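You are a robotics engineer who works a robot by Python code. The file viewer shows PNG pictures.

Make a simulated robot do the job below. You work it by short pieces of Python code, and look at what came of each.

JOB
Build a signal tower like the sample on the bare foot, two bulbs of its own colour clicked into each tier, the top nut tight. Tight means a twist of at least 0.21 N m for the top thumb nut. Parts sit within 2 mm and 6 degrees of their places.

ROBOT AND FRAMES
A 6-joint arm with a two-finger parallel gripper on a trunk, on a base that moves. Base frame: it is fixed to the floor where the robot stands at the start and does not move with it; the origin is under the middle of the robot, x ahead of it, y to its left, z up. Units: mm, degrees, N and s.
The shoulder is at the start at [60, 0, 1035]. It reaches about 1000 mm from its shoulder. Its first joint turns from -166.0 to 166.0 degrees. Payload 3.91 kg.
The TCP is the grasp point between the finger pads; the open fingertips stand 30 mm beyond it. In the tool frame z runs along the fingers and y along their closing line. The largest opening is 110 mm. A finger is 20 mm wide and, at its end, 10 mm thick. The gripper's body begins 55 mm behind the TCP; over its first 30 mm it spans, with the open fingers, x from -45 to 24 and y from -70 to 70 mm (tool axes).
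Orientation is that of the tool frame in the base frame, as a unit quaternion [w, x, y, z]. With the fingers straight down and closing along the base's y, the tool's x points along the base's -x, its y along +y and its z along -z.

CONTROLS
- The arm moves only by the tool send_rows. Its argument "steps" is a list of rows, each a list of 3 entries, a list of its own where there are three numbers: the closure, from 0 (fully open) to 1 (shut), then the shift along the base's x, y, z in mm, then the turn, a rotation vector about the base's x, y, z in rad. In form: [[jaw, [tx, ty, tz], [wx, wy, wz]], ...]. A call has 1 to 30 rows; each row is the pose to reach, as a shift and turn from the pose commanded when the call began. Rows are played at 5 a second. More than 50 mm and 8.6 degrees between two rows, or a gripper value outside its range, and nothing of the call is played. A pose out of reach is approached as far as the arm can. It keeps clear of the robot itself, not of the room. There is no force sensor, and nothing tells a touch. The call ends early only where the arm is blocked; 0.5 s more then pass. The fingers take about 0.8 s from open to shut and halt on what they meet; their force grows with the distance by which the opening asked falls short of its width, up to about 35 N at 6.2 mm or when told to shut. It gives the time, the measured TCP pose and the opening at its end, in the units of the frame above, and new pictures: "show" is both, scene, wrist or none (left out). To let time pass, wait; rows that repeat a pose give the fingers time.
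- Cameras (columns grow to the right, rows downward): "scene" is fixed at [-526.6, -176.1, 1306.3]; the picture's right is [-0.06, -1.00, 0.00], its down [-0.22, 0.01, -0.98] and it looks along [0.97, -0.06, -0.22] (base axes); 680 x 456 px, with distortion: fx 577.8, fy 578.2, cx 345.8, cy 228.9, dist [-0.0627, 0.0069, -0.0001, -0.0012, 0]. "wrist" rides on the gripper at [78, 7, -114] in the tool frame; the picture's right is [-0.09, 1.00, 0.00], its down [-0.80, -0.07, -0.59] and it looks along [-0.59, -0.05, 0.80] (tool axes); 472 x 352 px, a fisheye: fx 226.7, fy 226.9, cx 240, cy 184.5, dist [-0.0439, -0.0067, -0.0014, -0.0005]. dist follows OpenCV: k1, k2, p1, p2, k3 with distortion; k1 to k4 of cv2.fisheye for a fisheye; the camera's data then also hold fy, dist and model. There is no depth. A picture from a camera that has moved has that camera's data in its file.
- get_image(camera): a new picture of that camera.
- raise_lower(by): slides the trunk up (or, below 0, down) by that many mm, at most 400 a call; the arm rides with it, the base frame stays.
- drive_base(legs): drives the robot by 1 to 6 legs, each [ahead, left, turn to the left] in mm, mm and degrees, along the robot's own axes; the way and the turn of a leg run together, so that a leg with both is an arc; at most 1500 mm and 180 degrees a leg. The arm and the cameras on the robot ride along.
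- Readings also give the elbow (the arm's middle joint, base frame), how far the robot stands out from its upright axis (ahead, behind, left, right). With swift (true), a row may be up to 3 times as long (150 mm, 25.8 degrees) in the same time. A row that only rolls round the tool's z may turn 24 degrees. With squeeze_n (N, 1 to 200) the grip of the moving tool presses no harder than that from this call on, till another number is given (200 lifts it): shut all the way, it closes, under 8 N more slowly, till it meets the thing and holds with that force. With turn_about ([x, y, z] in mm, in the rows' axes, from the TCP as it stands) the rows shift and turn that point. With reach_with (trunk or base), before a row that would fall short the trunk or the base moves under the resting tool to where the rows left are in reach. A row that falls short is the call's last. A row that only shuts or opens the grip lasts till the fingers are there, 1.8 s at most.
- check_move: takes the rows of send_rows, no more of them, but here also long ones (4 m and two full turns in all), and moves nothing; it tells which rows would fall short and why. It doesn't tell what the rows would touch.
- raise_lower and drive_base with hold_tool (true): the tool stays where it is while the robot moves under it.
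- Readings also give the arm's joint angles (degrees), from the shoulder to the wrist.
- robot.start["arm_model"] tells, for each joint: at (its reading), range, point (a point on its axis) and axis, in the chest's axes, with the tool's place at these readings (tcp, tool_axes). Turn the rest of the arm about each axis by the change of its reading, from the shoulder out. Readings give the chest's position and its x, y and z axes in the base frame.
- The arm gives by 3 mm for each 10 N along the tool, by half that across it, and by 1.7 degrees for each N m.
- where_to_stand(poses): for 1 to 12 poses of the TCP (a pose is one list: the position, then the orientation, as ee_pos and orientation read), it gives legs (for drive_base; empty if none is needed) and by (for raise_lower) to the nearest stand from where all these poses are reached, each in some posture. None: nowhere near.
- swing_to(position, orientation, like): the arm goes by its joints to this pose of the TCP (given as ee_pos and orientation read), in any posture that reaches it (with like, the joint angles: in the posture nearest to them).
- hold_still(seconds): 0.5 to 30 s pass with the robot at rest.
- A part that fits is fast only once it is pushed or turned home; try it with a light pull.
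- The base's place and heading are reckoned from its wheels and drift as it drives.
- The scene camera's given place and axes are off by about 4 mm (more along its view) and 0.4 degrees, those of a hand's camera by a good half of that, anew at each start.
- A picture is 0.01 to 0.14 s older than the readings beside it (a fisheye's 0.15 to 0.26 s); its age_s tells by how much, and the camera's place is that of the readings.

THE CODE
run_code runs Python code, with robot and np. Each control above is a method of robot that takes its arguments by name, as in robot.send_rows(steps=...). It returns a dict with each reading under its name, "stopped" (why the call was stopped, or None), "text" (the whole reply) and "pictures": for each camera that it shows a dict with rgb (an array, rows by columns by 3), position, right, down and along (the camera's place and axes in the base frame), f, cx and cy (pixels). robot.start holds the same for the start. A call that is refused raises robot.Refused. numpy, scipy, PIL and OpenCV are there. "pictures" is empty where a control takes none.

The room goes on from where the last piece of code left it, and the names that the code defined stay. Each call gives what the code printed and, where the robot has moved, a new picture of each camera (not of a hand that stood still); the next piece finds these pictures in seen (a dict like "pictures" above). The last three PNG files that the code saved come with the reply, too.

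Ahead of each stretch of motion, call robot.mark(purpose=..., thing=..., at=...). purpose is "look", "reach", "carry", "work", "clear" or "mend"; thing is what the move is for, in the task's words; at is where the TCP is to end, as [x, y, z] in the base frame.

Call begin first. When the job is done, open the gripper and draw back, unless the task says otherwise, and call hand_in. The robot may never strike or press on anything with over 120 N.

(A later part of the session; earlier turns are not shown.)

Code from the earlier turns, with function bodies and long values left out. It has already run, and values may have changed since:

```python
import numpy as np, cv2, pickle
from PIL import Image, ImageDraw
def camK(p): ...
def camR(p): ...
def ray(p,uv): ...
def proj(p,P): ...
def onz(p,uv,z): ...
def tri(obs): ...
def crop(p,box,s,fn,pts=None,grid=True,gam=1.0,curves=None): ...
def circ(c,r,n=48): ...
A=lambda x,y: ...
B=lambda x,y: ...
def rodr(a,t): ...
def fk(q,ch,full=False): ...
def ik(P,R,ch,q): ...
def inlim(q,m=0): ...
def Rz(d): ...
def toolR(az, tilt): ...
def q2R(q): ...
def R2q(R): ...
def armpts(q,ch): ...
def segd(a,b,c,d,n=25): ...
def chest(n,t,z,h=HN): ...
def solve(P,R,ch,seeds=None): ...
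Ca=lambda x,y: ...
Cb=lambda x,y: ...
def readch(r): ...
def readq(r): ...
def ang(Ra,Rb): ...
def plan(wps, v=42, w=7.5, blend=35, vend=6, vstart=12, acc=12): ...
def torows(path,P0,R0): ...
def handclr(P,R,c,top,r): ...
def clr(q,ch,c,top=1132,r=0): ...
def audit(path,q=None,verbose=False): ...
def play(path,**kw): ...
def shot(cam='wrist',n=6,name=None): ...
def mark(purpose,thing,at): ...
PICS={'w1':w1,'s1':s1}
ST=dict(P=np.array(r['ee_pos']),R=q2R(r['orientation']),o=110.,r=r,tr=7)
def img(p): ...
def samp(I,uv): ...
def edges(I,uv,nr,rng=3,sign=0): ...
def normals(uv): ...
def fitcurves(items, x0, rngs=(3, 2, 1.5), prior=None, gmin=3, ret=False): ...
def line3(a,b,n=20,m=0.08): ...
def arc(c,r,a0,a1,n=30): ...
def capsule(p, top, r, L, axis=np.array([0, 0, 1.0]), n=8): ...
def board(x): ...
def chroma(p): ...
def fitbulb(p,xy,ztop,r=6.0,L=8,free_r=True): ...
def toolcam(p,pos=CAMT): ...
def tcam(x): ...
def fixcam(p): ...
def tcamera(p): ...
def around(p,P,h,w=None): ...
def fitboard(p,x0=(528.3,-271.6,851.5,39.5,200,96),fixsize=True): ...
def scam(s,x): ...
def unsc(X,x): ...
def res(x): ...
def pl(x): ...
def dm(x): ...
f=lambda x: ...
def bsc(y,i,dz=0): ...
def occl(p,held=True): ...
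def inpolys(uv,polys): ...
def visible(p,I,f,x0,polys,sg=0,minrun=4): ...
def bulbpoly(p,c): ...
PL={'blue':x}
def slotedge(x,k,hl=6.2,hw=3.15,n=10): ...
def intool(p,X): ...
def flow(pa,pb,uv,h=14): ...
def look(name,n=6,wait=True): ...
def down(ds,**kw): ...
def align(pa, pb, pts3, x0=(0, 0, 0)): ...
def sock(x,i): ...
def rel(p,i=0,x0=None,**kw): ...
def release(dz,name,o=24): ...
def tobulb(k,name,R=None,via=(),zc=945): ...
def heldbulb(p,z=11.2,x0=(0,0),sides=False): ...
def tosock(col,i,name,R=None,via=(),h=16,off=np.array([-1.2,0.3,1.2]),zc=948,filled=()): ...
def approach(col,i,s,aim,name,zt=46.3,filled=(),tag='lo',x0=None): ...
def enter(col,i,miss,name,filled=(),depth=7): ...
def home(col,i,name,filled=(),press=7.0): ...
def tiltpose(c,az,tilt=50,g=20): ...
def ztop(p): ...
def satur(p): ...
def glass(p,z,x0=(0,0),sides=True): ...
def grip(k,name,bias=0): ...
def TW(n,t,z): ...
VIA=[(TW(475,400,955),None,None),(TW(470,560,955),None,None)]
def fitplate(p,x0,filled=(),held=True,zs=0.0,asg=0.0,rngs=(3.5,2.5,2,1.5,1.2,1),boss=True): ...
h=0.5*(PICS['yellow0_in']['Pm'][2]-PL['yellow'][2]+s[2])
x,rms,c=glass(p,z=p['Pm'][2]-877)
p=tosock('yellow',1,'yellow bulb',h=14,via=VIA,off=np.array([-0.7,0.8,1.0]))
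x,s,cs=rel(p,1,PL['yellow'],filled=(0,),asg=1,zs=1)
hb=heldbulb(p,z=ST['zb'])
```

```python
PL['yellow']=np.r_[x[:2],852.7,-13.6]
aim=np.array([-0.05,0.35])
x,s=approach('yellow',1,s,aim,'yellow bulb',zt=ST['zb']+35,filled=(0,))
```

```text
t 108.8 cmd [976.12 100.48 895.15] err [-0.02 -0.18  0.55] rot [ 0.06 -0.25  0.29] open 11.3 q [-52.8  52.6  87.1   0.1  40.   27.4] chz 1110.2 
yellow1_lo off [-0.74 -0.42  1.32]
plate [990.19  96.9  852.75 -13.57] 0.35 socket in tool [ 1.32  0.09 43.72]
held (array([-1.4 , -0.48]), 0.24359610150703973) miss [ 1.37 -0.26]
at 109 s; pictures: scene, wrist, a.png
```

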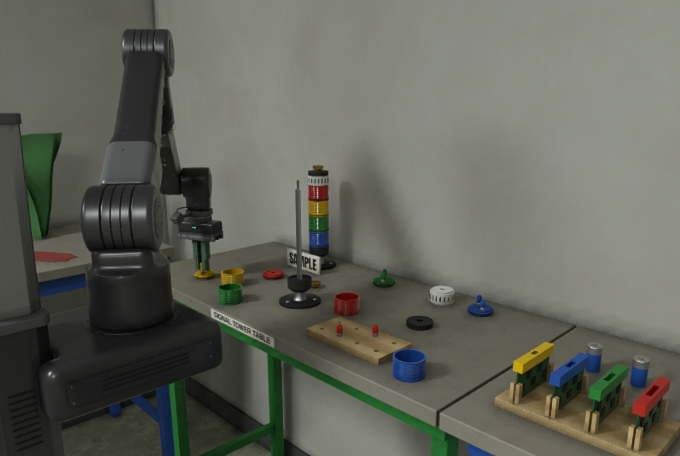

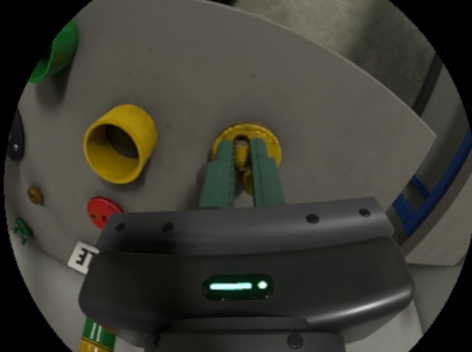

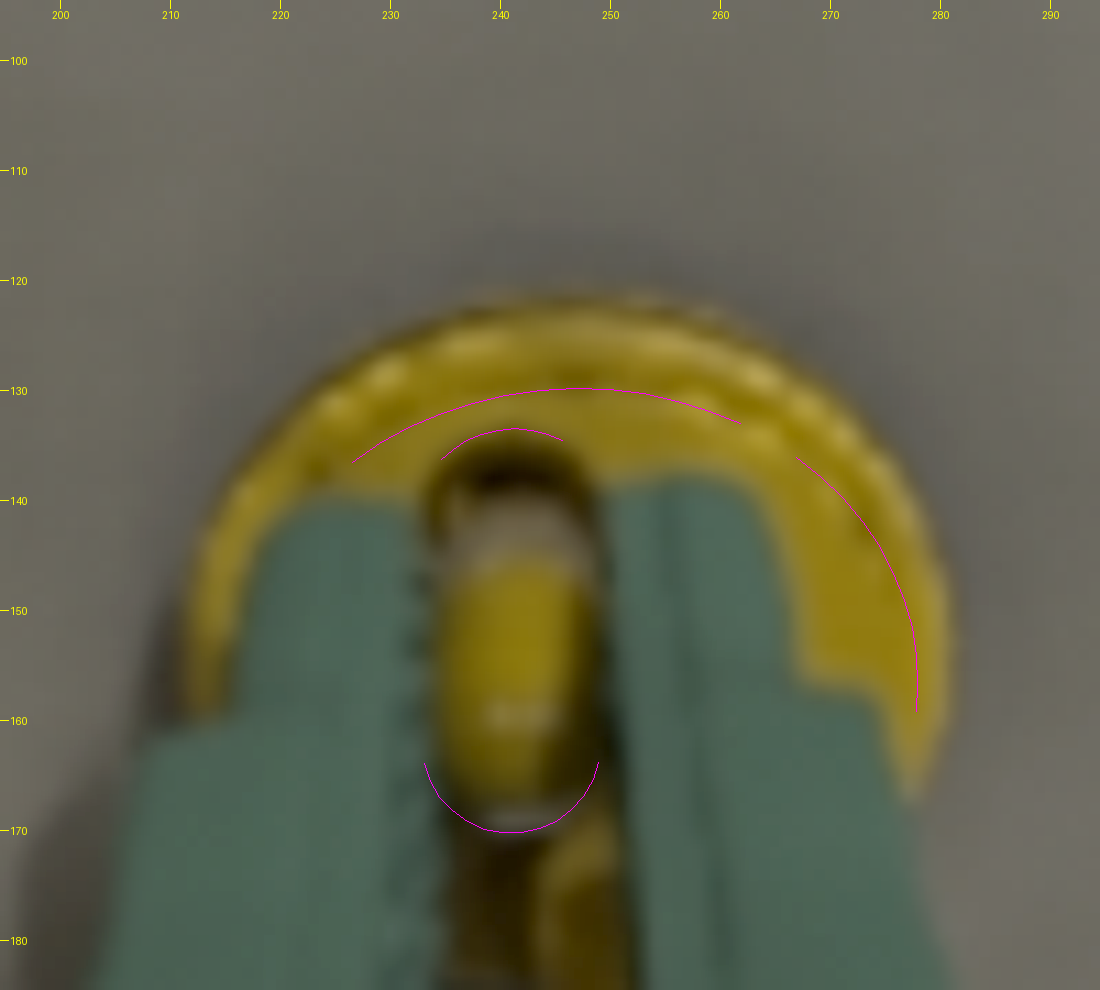

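```python
def enter(col,i,miss,name,filled=(),depth=7,first=0.5):
    P0=ST['P'].copy(); d=ST['R']@np.r_[miss,0]; mark('work',name,P0+d-[0,0,18])
    play([(P0+d-[0,0,z],ST['R'],0) for z in (first,depth*0.33,depth*0.65,depth)]); p=look(f'{col}{i}_in'); p['col']=col
    print('TCP above plate top',p['Pm'][2]-PL[col][2])
    x,s,cs=rel(p,i,PL[col],filled=filled,asg=2,zs=1)
    crop(p,(195,95,295,185),11,'c.png',gam=0.7,curves=cs); return x,s
PL['yellow']=np.r_[x[:2],852.7,-13.6]
x,s=enter('yellow',1,np.array([0.9,-0.25]),'yellow bulb',filled=(0,),depth=6,first=0)
h=PICS['yellow1_in']['Pm'][2]-PL['yellow'][2]
if h<ST['zb']+31.0: pa,pb=home('yellow',1,'yellow bulb',filled=(0,))
```

```text
t 110.3 cmd [975.2  100.63 889.15] err [-0.4   1.47  2.95] rot [ 0.12 -0.5   0.29] open 11.3 q [-52.9  53.1  87.4   0.2  39.   27.3] chz 1110.2 
yellow1_in off [-0.9   0.48  3.78]
TCP above plate top 40.22555643773387
plate [990.92  97.2  852.7  -13.6 ] 0.18 socket in tool [-0.47  0.07 40.23]
t 111.8 cmd [975.2  100.63 879.85] err [-0.1   0.17  8.45] rot [ 0.01 -0.47  0.29] open 11.3 q [-52.9  53.6  87.4   0.1  38.4  27.5] chz 1110.0 
yellow1_home off [-1.1   0.08  7.73]
TCP above plate top 34.87813149915735 expected 35.34541154124646
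t 113.2 cmd [975.2  100.63 890.65] err [-0.9   0.67  3.15] rot [-0.02 -0.11  0.29] open 11.3 q [-52.9  53.   87.4   0.1  39.3  27.4] chz 1108.6 
yellow1_pull off [-1.2  -0.14  2.71]
rise 5.776765490125172
plate flow in hand picture [-0.19  0.13] held [-1.82 -0.44] [-1.51 -0.58]
plate flow in scene [ 0.12 -0.67]
at 114 s; pictures: scene, wrist, c.png, a.png, b.png
```

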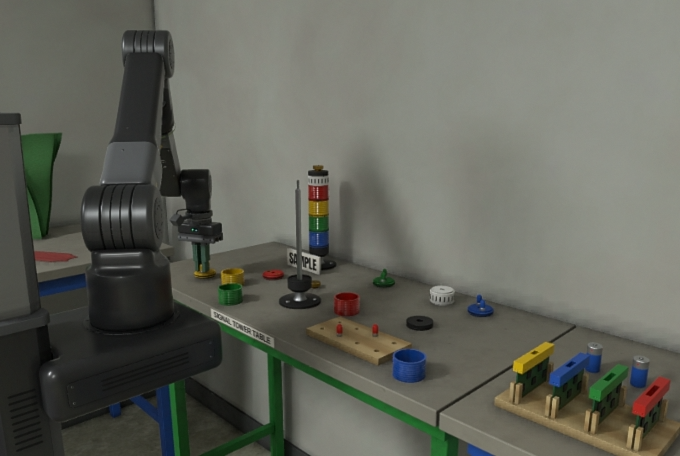

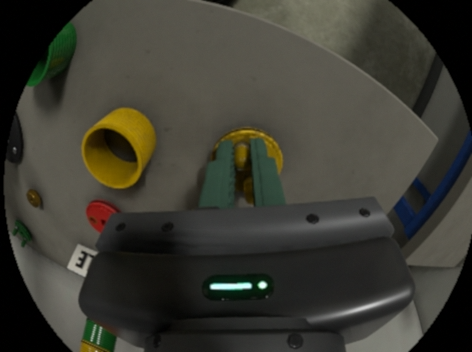

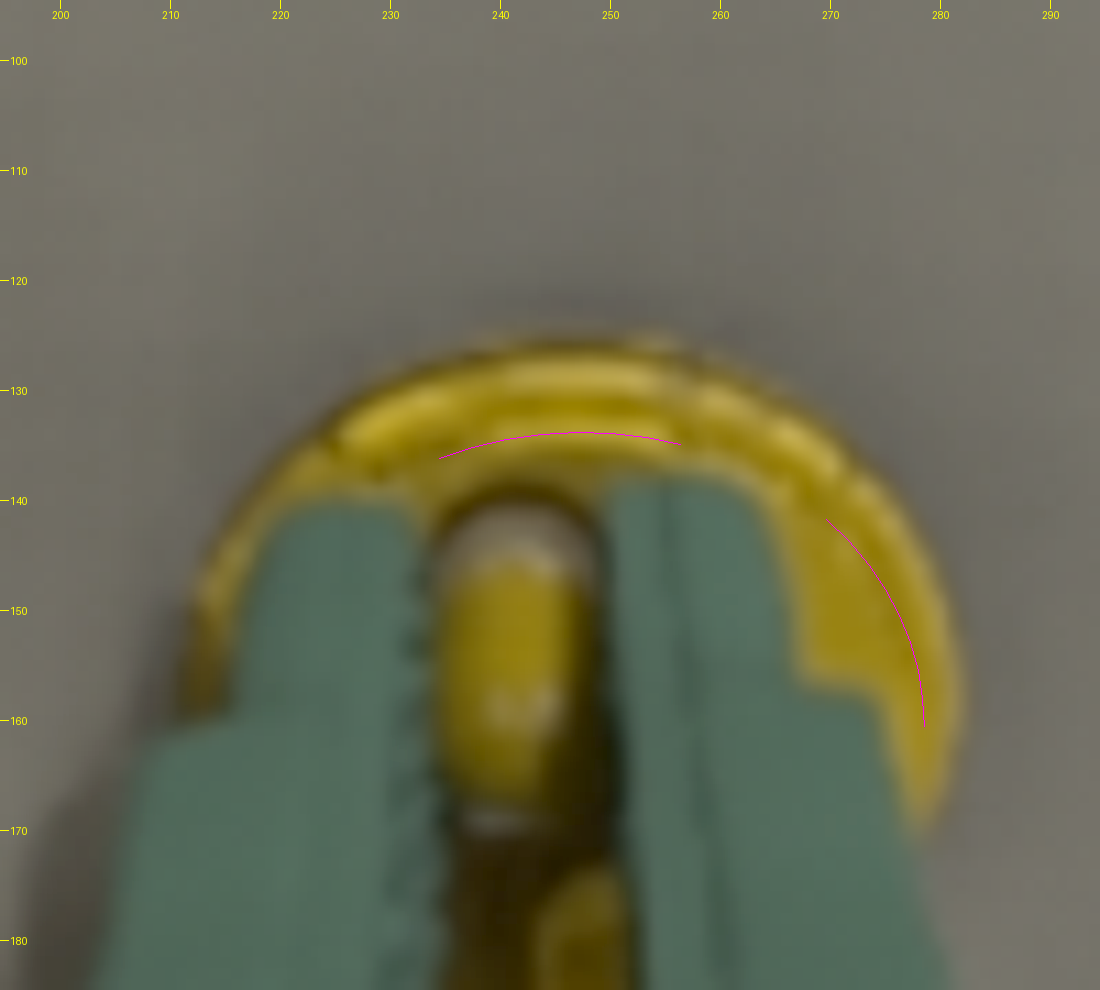

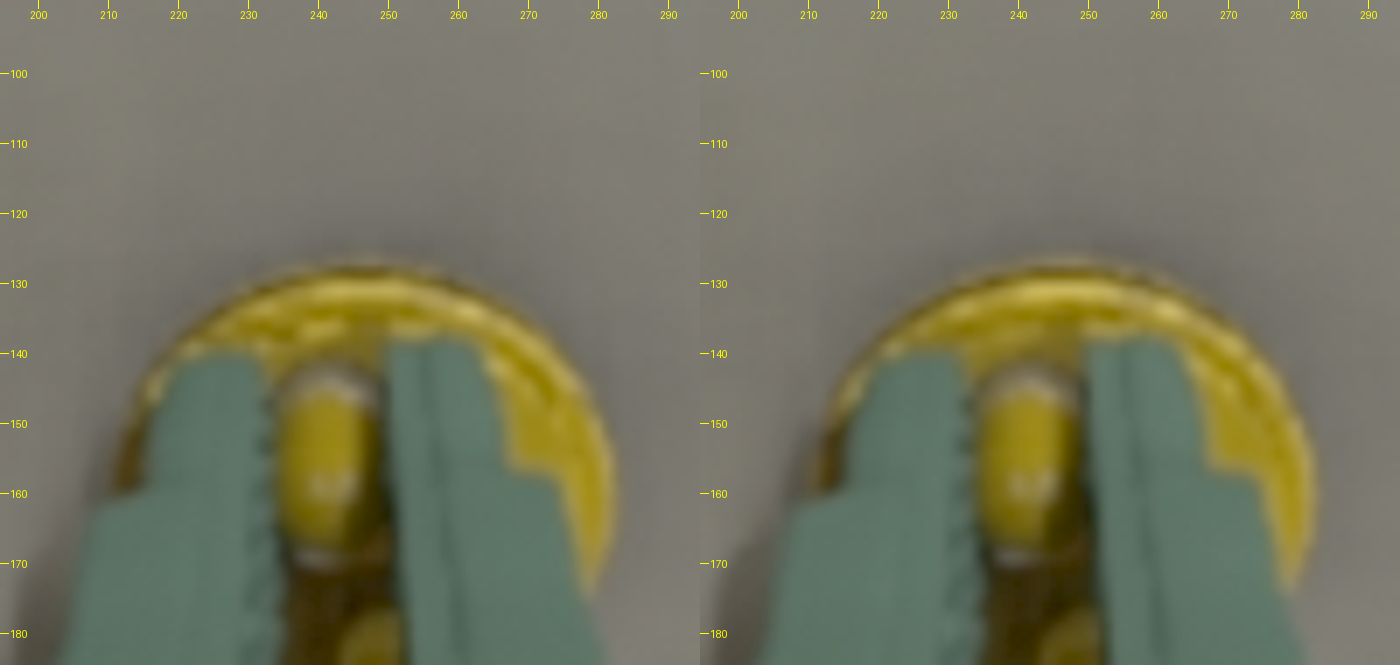

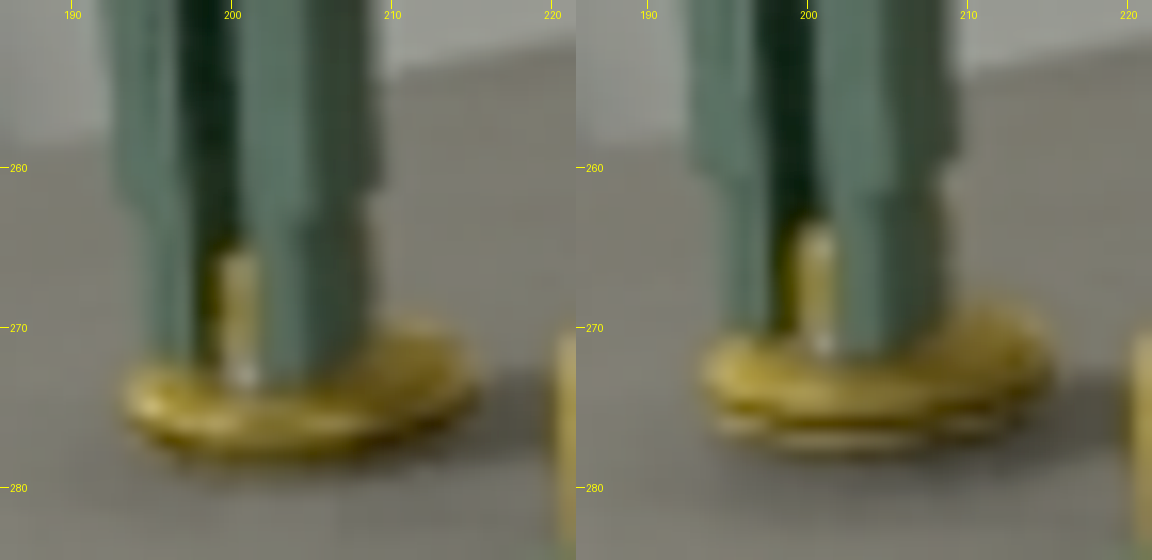

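```python
PL['yellow']=np.array([990.8,96.9,852.7,-13.6])
release(5.2,'yellow bulb')
RB2=toolR(196,0)
xb=tobulb('r1','red bulb',R=RB2,via=[(TW(470,560,955),toolR(178,0),None),(TW(478,400,955),toolR(190,0),None)])
p=PICS['r1_pre']; x,rms,c=glass(p,z=p['Pm'][2]-877); print(x,rms); crop(p,(190,110,300,200),8,'a.png',gam=0.7,curves=c)
```

```text
t 114.6 cmd [975.2  100.63 885.45] err [-1.6   0.77  1.75] rot [0.   0.   0.29] open 24.2 q [-52.9  53.7  87.3   0.1  38.9  27.4] chz 1108.7 
rows 20 ok True min clear arm/hand rod 86 59 sample 255 219 qend [ 20.  47. 109.   0.  24. -86.] max dq [ 9.  4.  7.  0.  3. 12.]
t 120.0 cmd [ 533.87 -236.51  886.8 ] err [ 0.43  0.91 -0.4 ] rot [ 0.39 -0.29 -0.13] open 25.9 q [ 19.8  46.6 109.4   0.6  24.2 -86.3] chz 1109.2 
r1_pre off [ 0.17 -0.22 -0.56]
bulb in tool [ 2.21 -0.44] 0.46068101787595833
[2.51 1.44] 0.4549492692600975
at 121 s; pictures: scene, wrist, a.png
```

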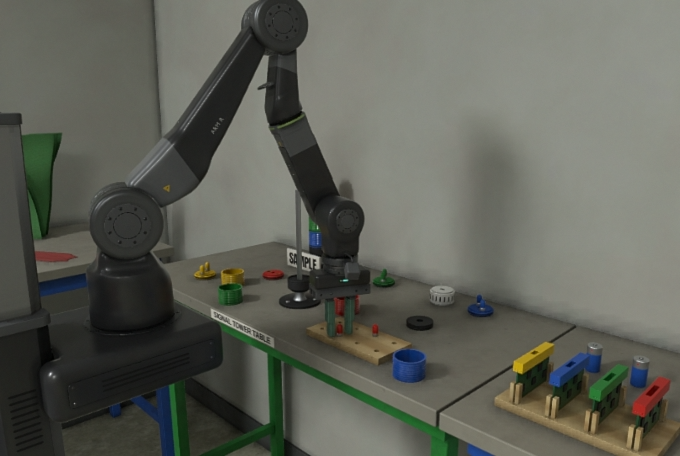

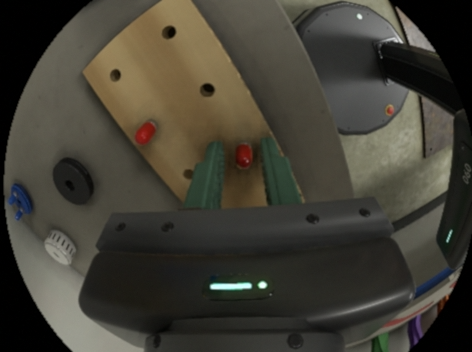

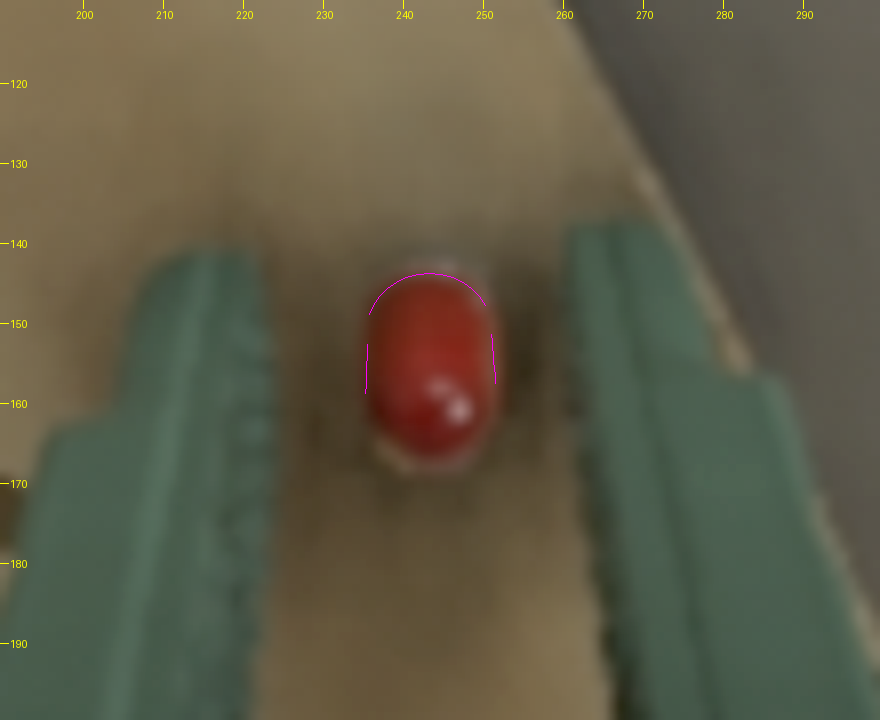

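```python
grip('r1','red bulb',0.0)
VIAR=[(TW(478,400,955),None,None),(TW(470,560,955),None,None),(TW(560,670,955),None,None)]
p=tosock('red',0,'red bulb',h=16,via=VIAR,off=np.array([-0.5,0,1.2]))
x,s,cs=rel(p,0,PL['red'],zs=0.7); hb=glass(p,ST['zb'],sides=False); print(hb[:2],heldbulb(p,ST['zb'])[:2],ST['zb'])
crop(p,(190,80,300,180),10,'a.png',gam=0.7,curves=cs+hb[2])
```

```text
apex z in tool 9.24 8.15
bulb in tool [2.79 1.47] 0.4342570643174133
t 122.1 cmd [ 530.78 -235.86  889.11] err [ 1.02 -0.24  0.79] rot [ 0.15 -0.21 -0.02] open 10.8 q [ 20.2  46.  109.7   0.4  24.3 -86.5] chz 1109.3 
r1_grip off [ 0.68 -0.64  0.56]
apex z in tool 12.67 11.54
rows 21 ok True min clear arm/hand rod 90 55 sample 89 46 qend [-34.  56.  76.  -0.  48. -32.] max dq [8. 4. 7. 0. 4. 8.]
t 127.3 cmd [986.58 -76.7  912.  ] err [-0.08  1.2   0.5 ] rot [ 0.13 -0.1  -0.02] open 10.7 q [-34.   55.1  76.9   0.2  47.9 -32.1] chz 1109.6 
red0_hi off [-0.71  1.44  0.01]
plate [976.02 -87.04 852.62  45.75] 0.34 socket in tool [-1.35 -0.61 59.39]
(array([-0.11, -0.04]), 0.338033978058432) (array([-0.45, -0.  ]), 0.3695799472787136) 11.551362755659056
at 128 s; pictures: scene, wrist, a.png
```

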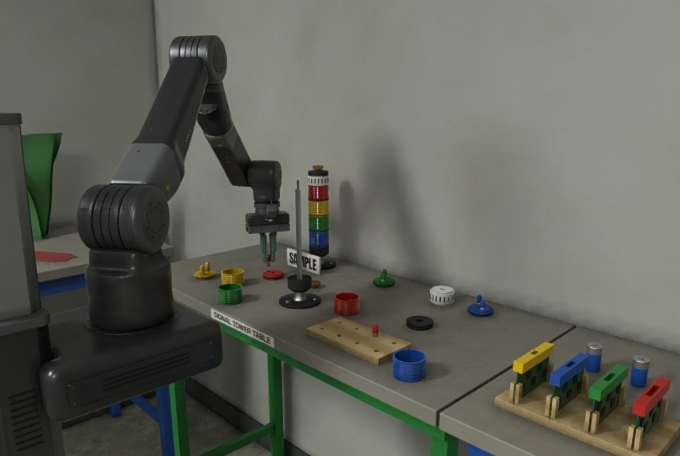

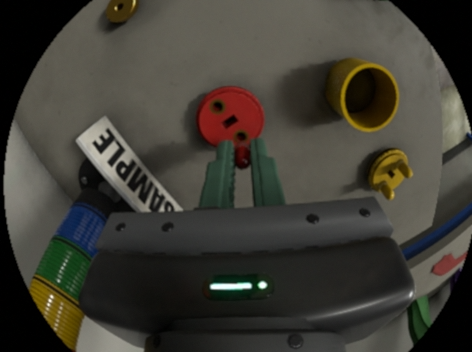

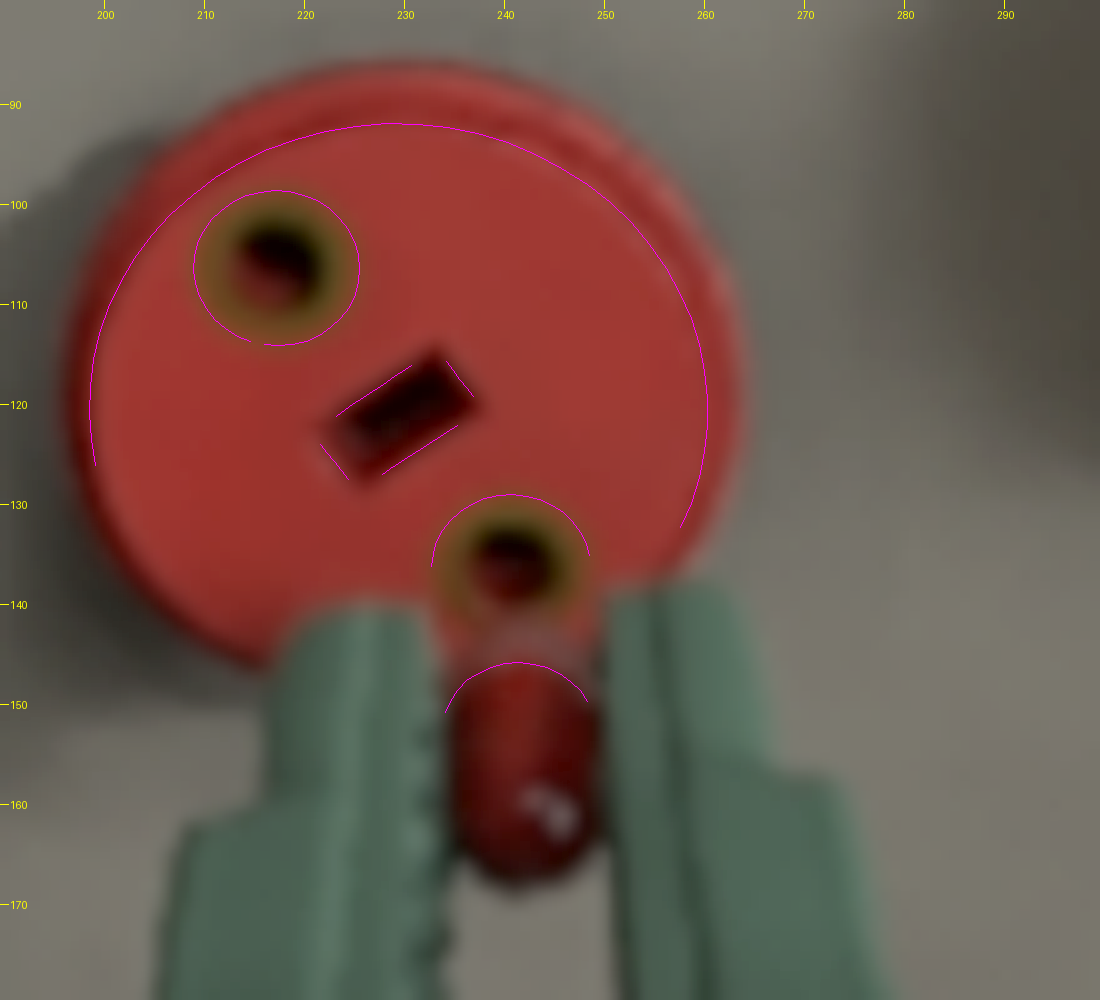

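```python
PL['red']=np.r_[x[:2],852.7,x[3]]
aim=np.array([-0.65,0.3])
x,s=approach('red',0,s,aim,'red bulb',zt=ST['zb']+35)
```

```text
t 128.7 cmd [987.51 -77.39 899.16] err [ 0.29 -1.31  0.54] rot [ 0.13 -0.1  -0.02] open 10.7 q [-34.   56.4  76.5   0.2  46.9 -32.2] chz 1109.6 
red0_lo off [-0.01  0.66  2.18]
plate [976.17 -87.5  853.12  45.88] 0.34 socket in tool [-0.25  0.83 48.22]
held (array([-0.23,  0.04]), 0.36187406660920185) miss [0.4  0.53]
at 129 s; pictures: scene, wrist, a.png
```

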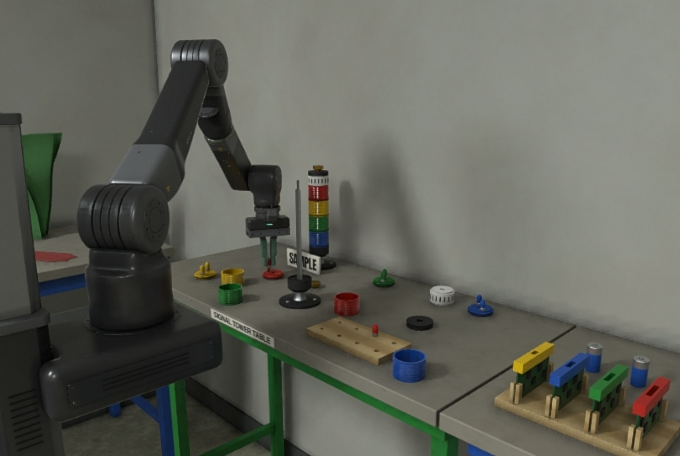

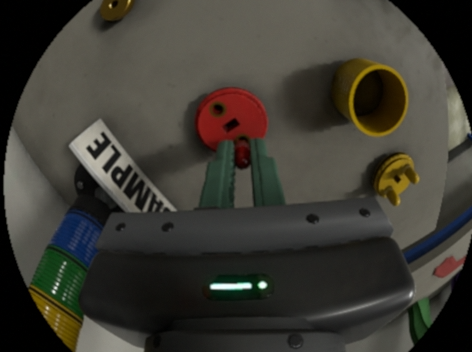

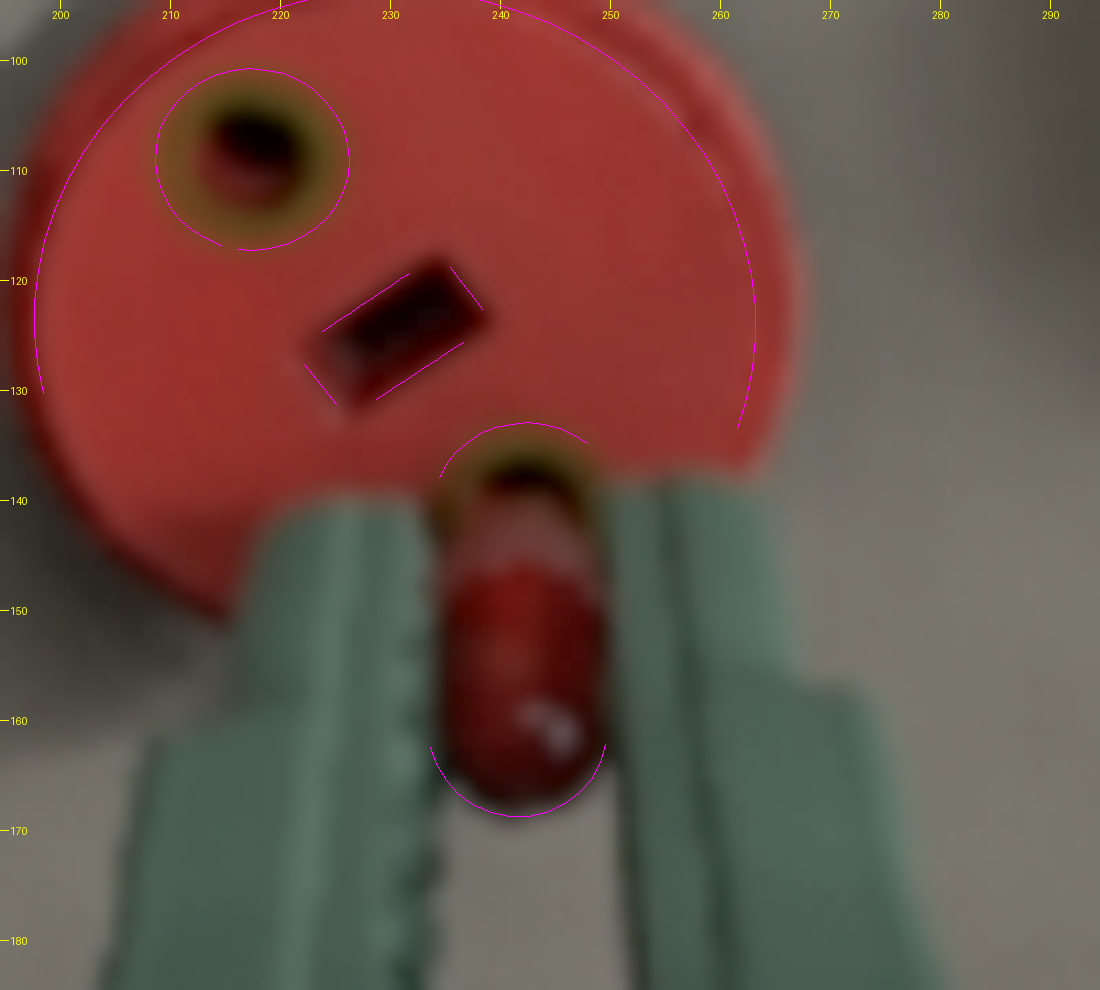

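```python
PL['red']=np.r_[x[:2],852.8,x[3]]
x,s=enter('red',0,np.array([0.4,0.45]),'red bulb',depth=8.5,first=1.2)
h=0.5*(PICS['red0_in']['Pm'][2]-PL['red'][2]+s[2])
if h<ST['zb']+31.2:
    pa,pb=home('red',0,'red bulb')
    for p in (pa,pb): x,s,cs=rel(p,0,PL['red'],asg=0.5)
```

```text
t 130.4 cmd [987.   -77.06 890.66] err [0.2  0.66 3.94] rot [ 0.13 -0.1  -0.02] open 10.7 q [-34.   57.1  76.5   0.2  46.4 -32.2] chz 1109.7 
red0_in off [0.38 0.2  3.72]
TCP above plate top 41.57637694873097
plate [976.92 -87.43 852.27  45.73] 0.28 socket in tool [-1.18  0.74 42.11]
t 131.9 cmd [987.   -77.06 880.35] err [0.2  0.36 9.85] rot [ 0.05 -0.34 -0.13] open 10.7 q [-34.   57.7  76.5   0.2  45.4 -32.2] chz 1109.9 
red0_home off [-0.13 -0.39  9.72]
TCP above plate top 37.268898625703855 expected 35.75136275565906
t 133.4 cmd [987.   -77.06 891.15] err [-1.8   0.26 -0.05] rot [ 0.    0.   -0.13] open 10.7 q [-34.   57.3  76.7   0.2  45.9 -32.2] chz 1109.3 
red0_pull off [-1.22 -0.27  0.33]
rise 1.414776789889288
plate flow in hand picture [ 0.78 -0.29] held [-0.21  0.03] [-0.19 -0.01]
plate flow in scene [ 0.21 -0.48]
plate [976.87 -88.04 852.56  45.31] 0.27 socket in tool [-1.49  0.56 37.52]
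plate [975.45 -87.93 853.85  45.4 ] 0.28 socket in tool [-1.38  0.6  37.63]
at 134 s; pictures: scene, wrist, c.png, a.png, b.png
```

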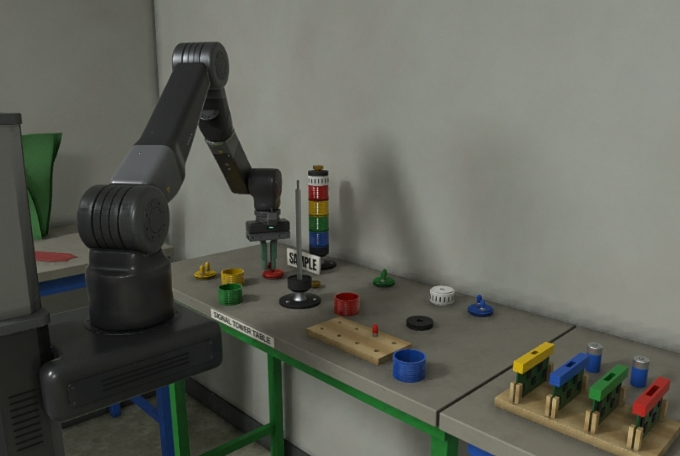

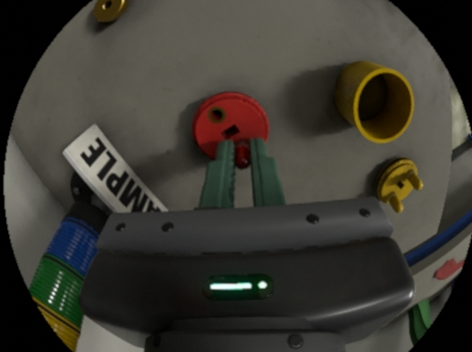

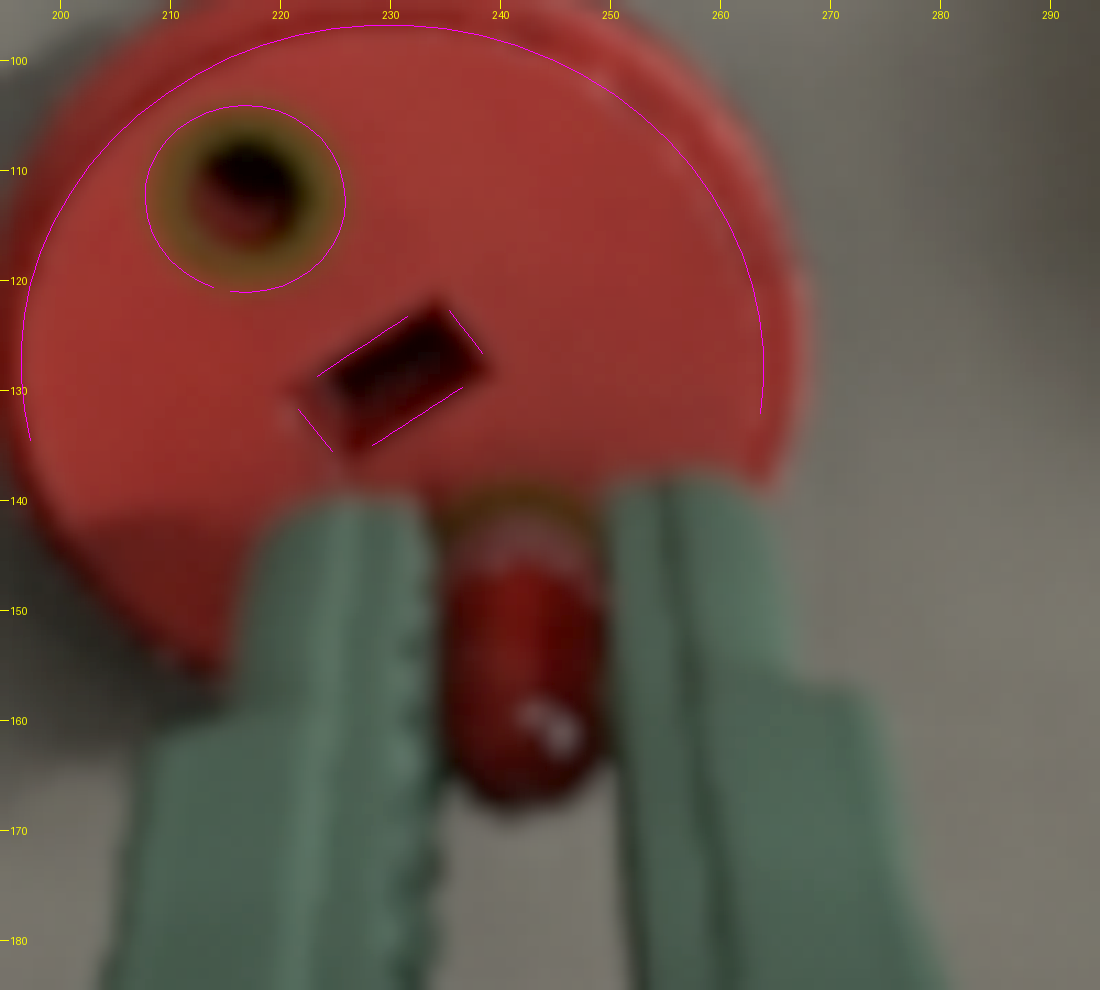

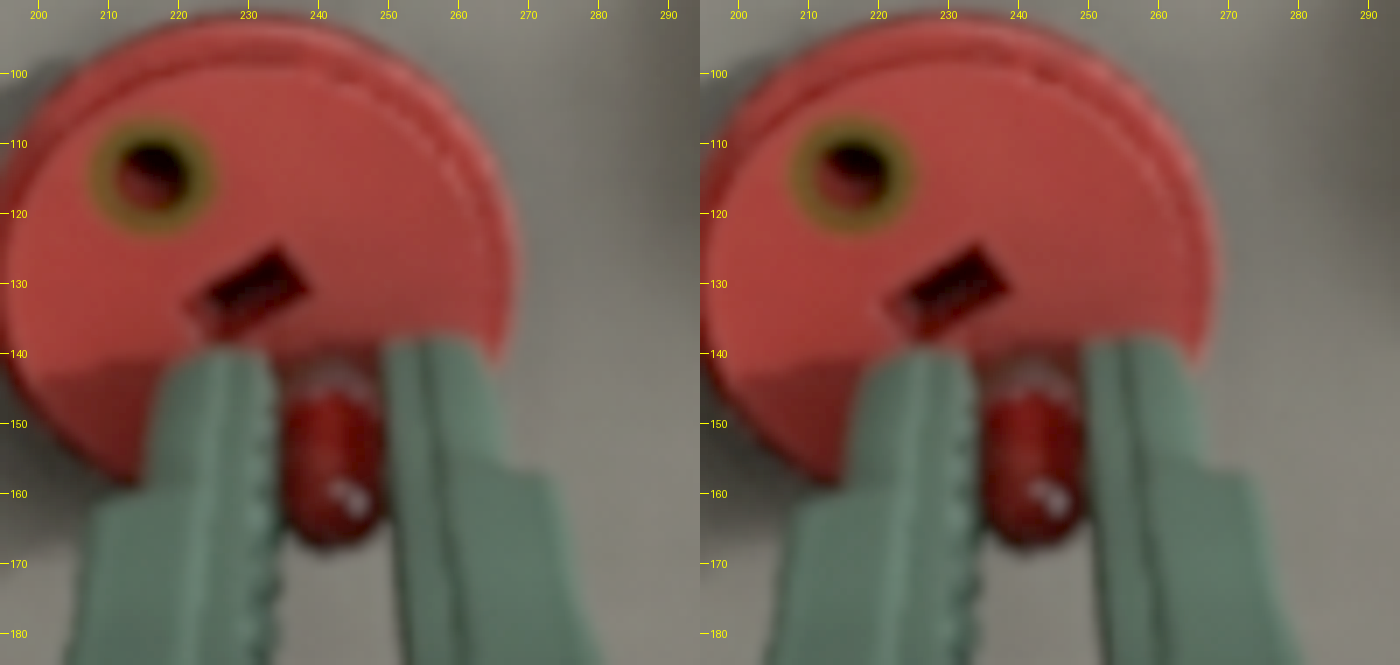

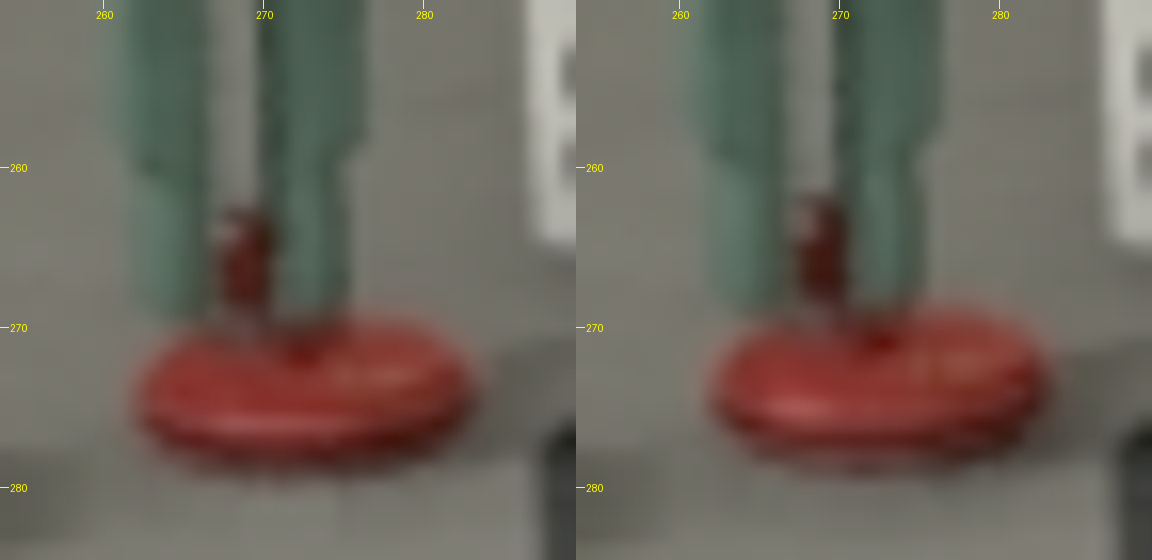

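```python
PL['red']=np.array([975.5,-87.9,852.8,45.4])
release(2.4,'red bulb')
OFFB=np.array([-0.3,0.0,0.6])
xb=tobulb('r2','red bulb',via=VIAR[::-1])
p=PICS['r2_pre']; x,rms,c=glass(p,z=p['Pm'][2]-877); print(x,rms); crop(p,(190,110,300,200),8,'a.png',gam=0.7,curves=c)
```

```text
t 134.7 cmd [987.   -77.06 888.75] err [ 0.   -0.14  0.45] rot [-0.02  0.11 -0.13] open 23.8 q [-34.   57.6  76.6   0.2  45.8 -32.1] chz 1109.4 
rows 22 ok True min clear arm/hand rod 82 55 sample 88 45 qend [ 24.  50.  98.   0.  32. -90.] max dq [9. 4. 8. 0. 4. 9.]
t 140.2 cmd [ 526.23 -306.89  887.2 ] err [1.87 1.39 2.7 ] rot [-0.1  -0.13 -0.13] open 24.6 q [ 23.5  49.6  98.2   0.2  32.  -89.7] chz 1110.6 
r2_pre off [1.69 1.61 2.22]
bulb in tool [ 2.66 -0.16] 0.39574883042906484
[ 2.67 -0.18] 0.4684467999274242
at 141 s; pictures: scene, wrist, a.png
```

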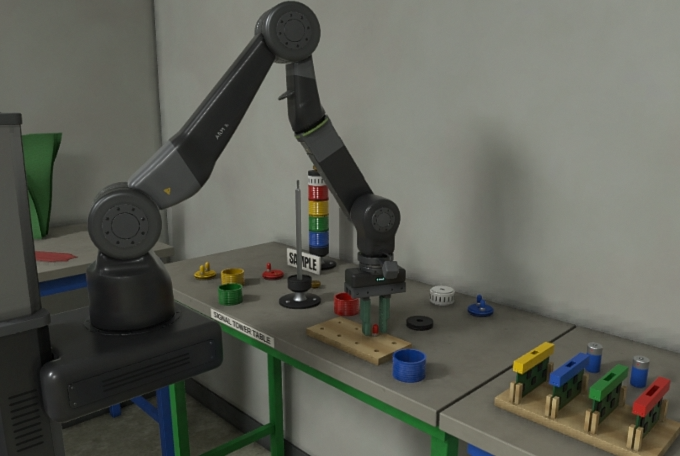

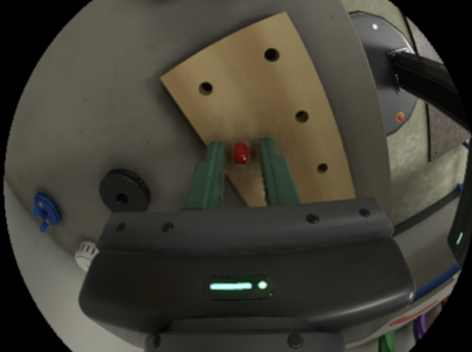

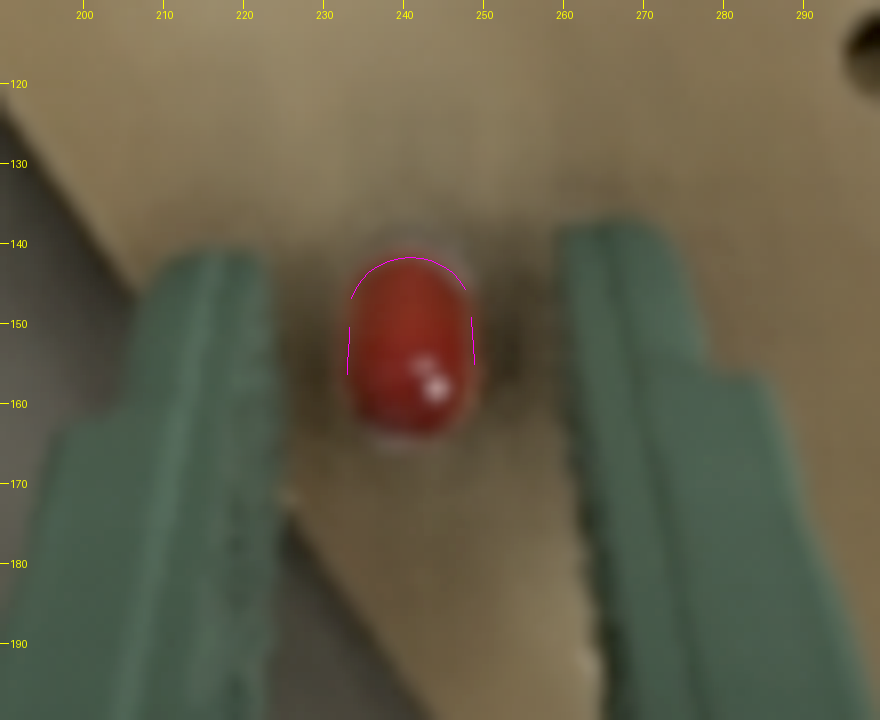

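```python
grip('r2','red bulb',0.0)
p=tosock('red',1,'red bulb',h=14,via=VIAR,off=np.array([-0.4,0.6,1.0]))
x,s,cs=rel(p,1,PL['red'],filled=(0,),asg=1,zs=1); hb=glass(p,ST['zb'],sides=False); print(hb[:2],heldbulb(p,ST['zb'])[:2],ST['zb'])
crop(p,(195,100,295,190),11,'a.png',gam=0.7,curves=cs+hb[2])
Image.fromarray(np.hstack([crop(q,(225,125,258,175),14,None,gam=0.6) for q in (PICS['red0_hi'],p)])).save('b.png')
```

```text
apex z in tool 12.42 11.54
bulb in tool [ 2.87 -0.16] 0.46100031495081417
t 142.2 cmd [ 523.52 -307.84  886.22] err [ 1.38 -0.46  1.98] rot [ 0.24 -0.08 -0.02] open 10.8 q [ 24.1  49.8  97.7   0.4  32.6 -90.4] chz 1110.6 
r2_grip off [0.96 0.01 1.86]
apex z in tool 11.08 11.04
rows 22 ok True min clear arm/hand rod 82 55 sample 84 44 qend [-31.  55.  78.  -0.  47. -35.] max dq [9. 4. 7. 0. 4. 9.]
t 147.7 cmd [ 964.44 -100.12  909.8 ] err [-1.54 -0.98  0.7 ] rot [ 0.13 -0.1  -0.02] open 10.8 q [-30.9  54.5  78.8   0.3  46.5 -35.3] chz 1109.6 
red1_hi off [-1.14 -1.6   0.05]
plate [974.86 -88.29 852.85  45.63] 0.21 socket in tool [-0.55  1.61 57.  ]
(array([-0.96, -0.16]), 0.19972606855096958) (array([-0.96,  0.13]), 0.3888254598405298) 11.029845705111342
at 148 s; pictures: scene, wrist, a.png, b.png
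```

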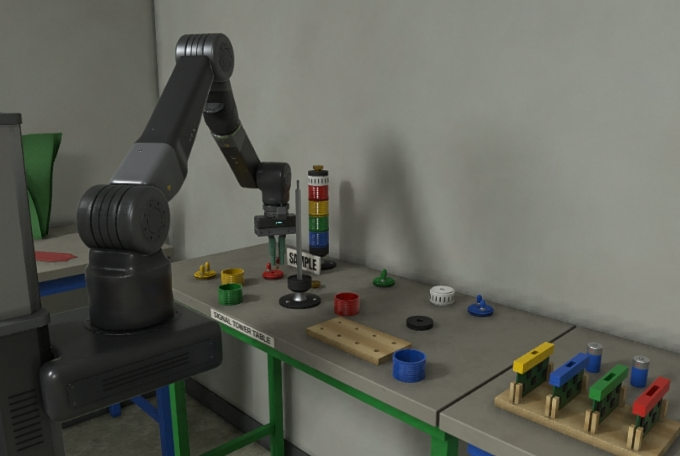

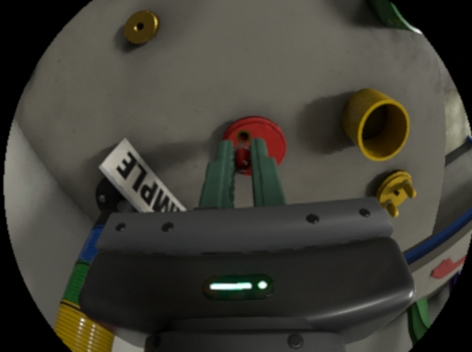

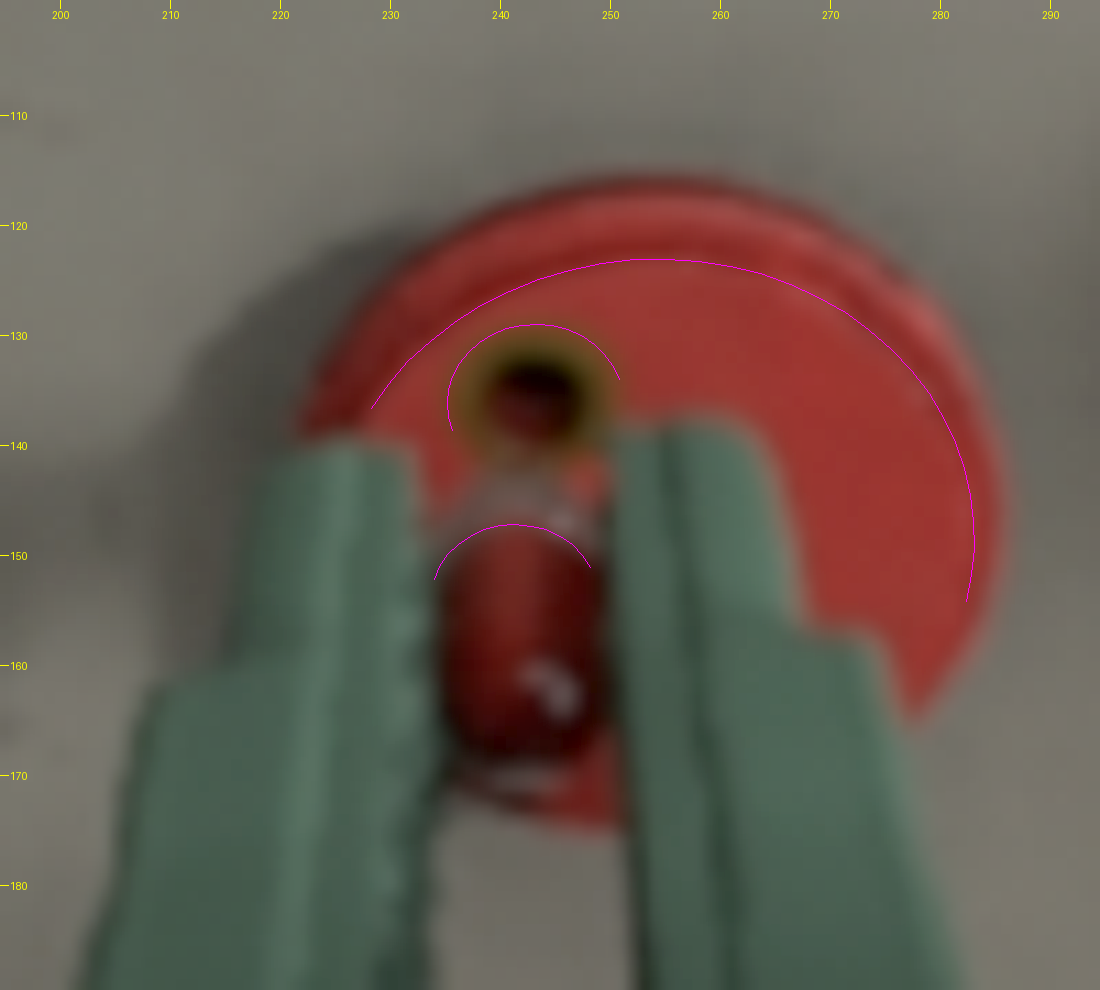

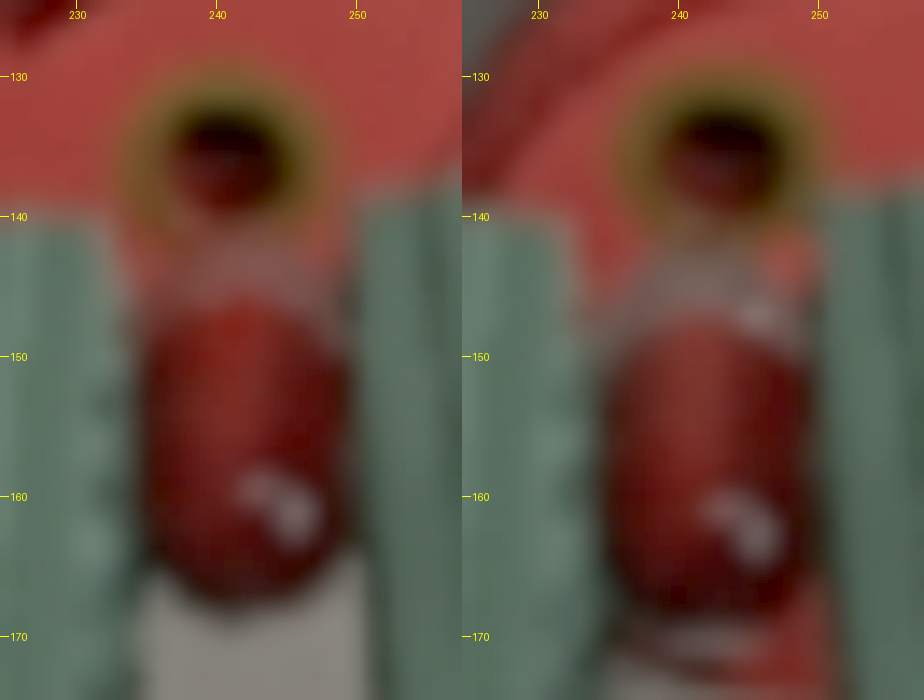

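```python
PL['red']=np.r_[x[:2],852.8,45.5]
aim=np.array([-1.5,0.4])
x,s=approach('red',1,s,aim,'red bulb',zt=ST['zb']+35,filled=(0,))
```

```text
t 149.1 cmd [963.19 -99.22 898.83] err [ 0.31 -1.18 -0.33] rot [ 0.13 -0.1  -0.02] open 10.8 q [-31.   55.6  79.1   0.3  45.2 -35.2] chz 1109.6 
red1_lo off [ 0.31 -1.57  0.5 ]
plate [976.28 -88.66 852.85  45.55] 0.22 socket in tool [-1.31  0.02 46.49]
held (array([-1.04,  0.1 ]), 0.2898678244432978) miss [ 0.19 -0.38]
at 150 s; pictures: scene, wrist, a.png
```

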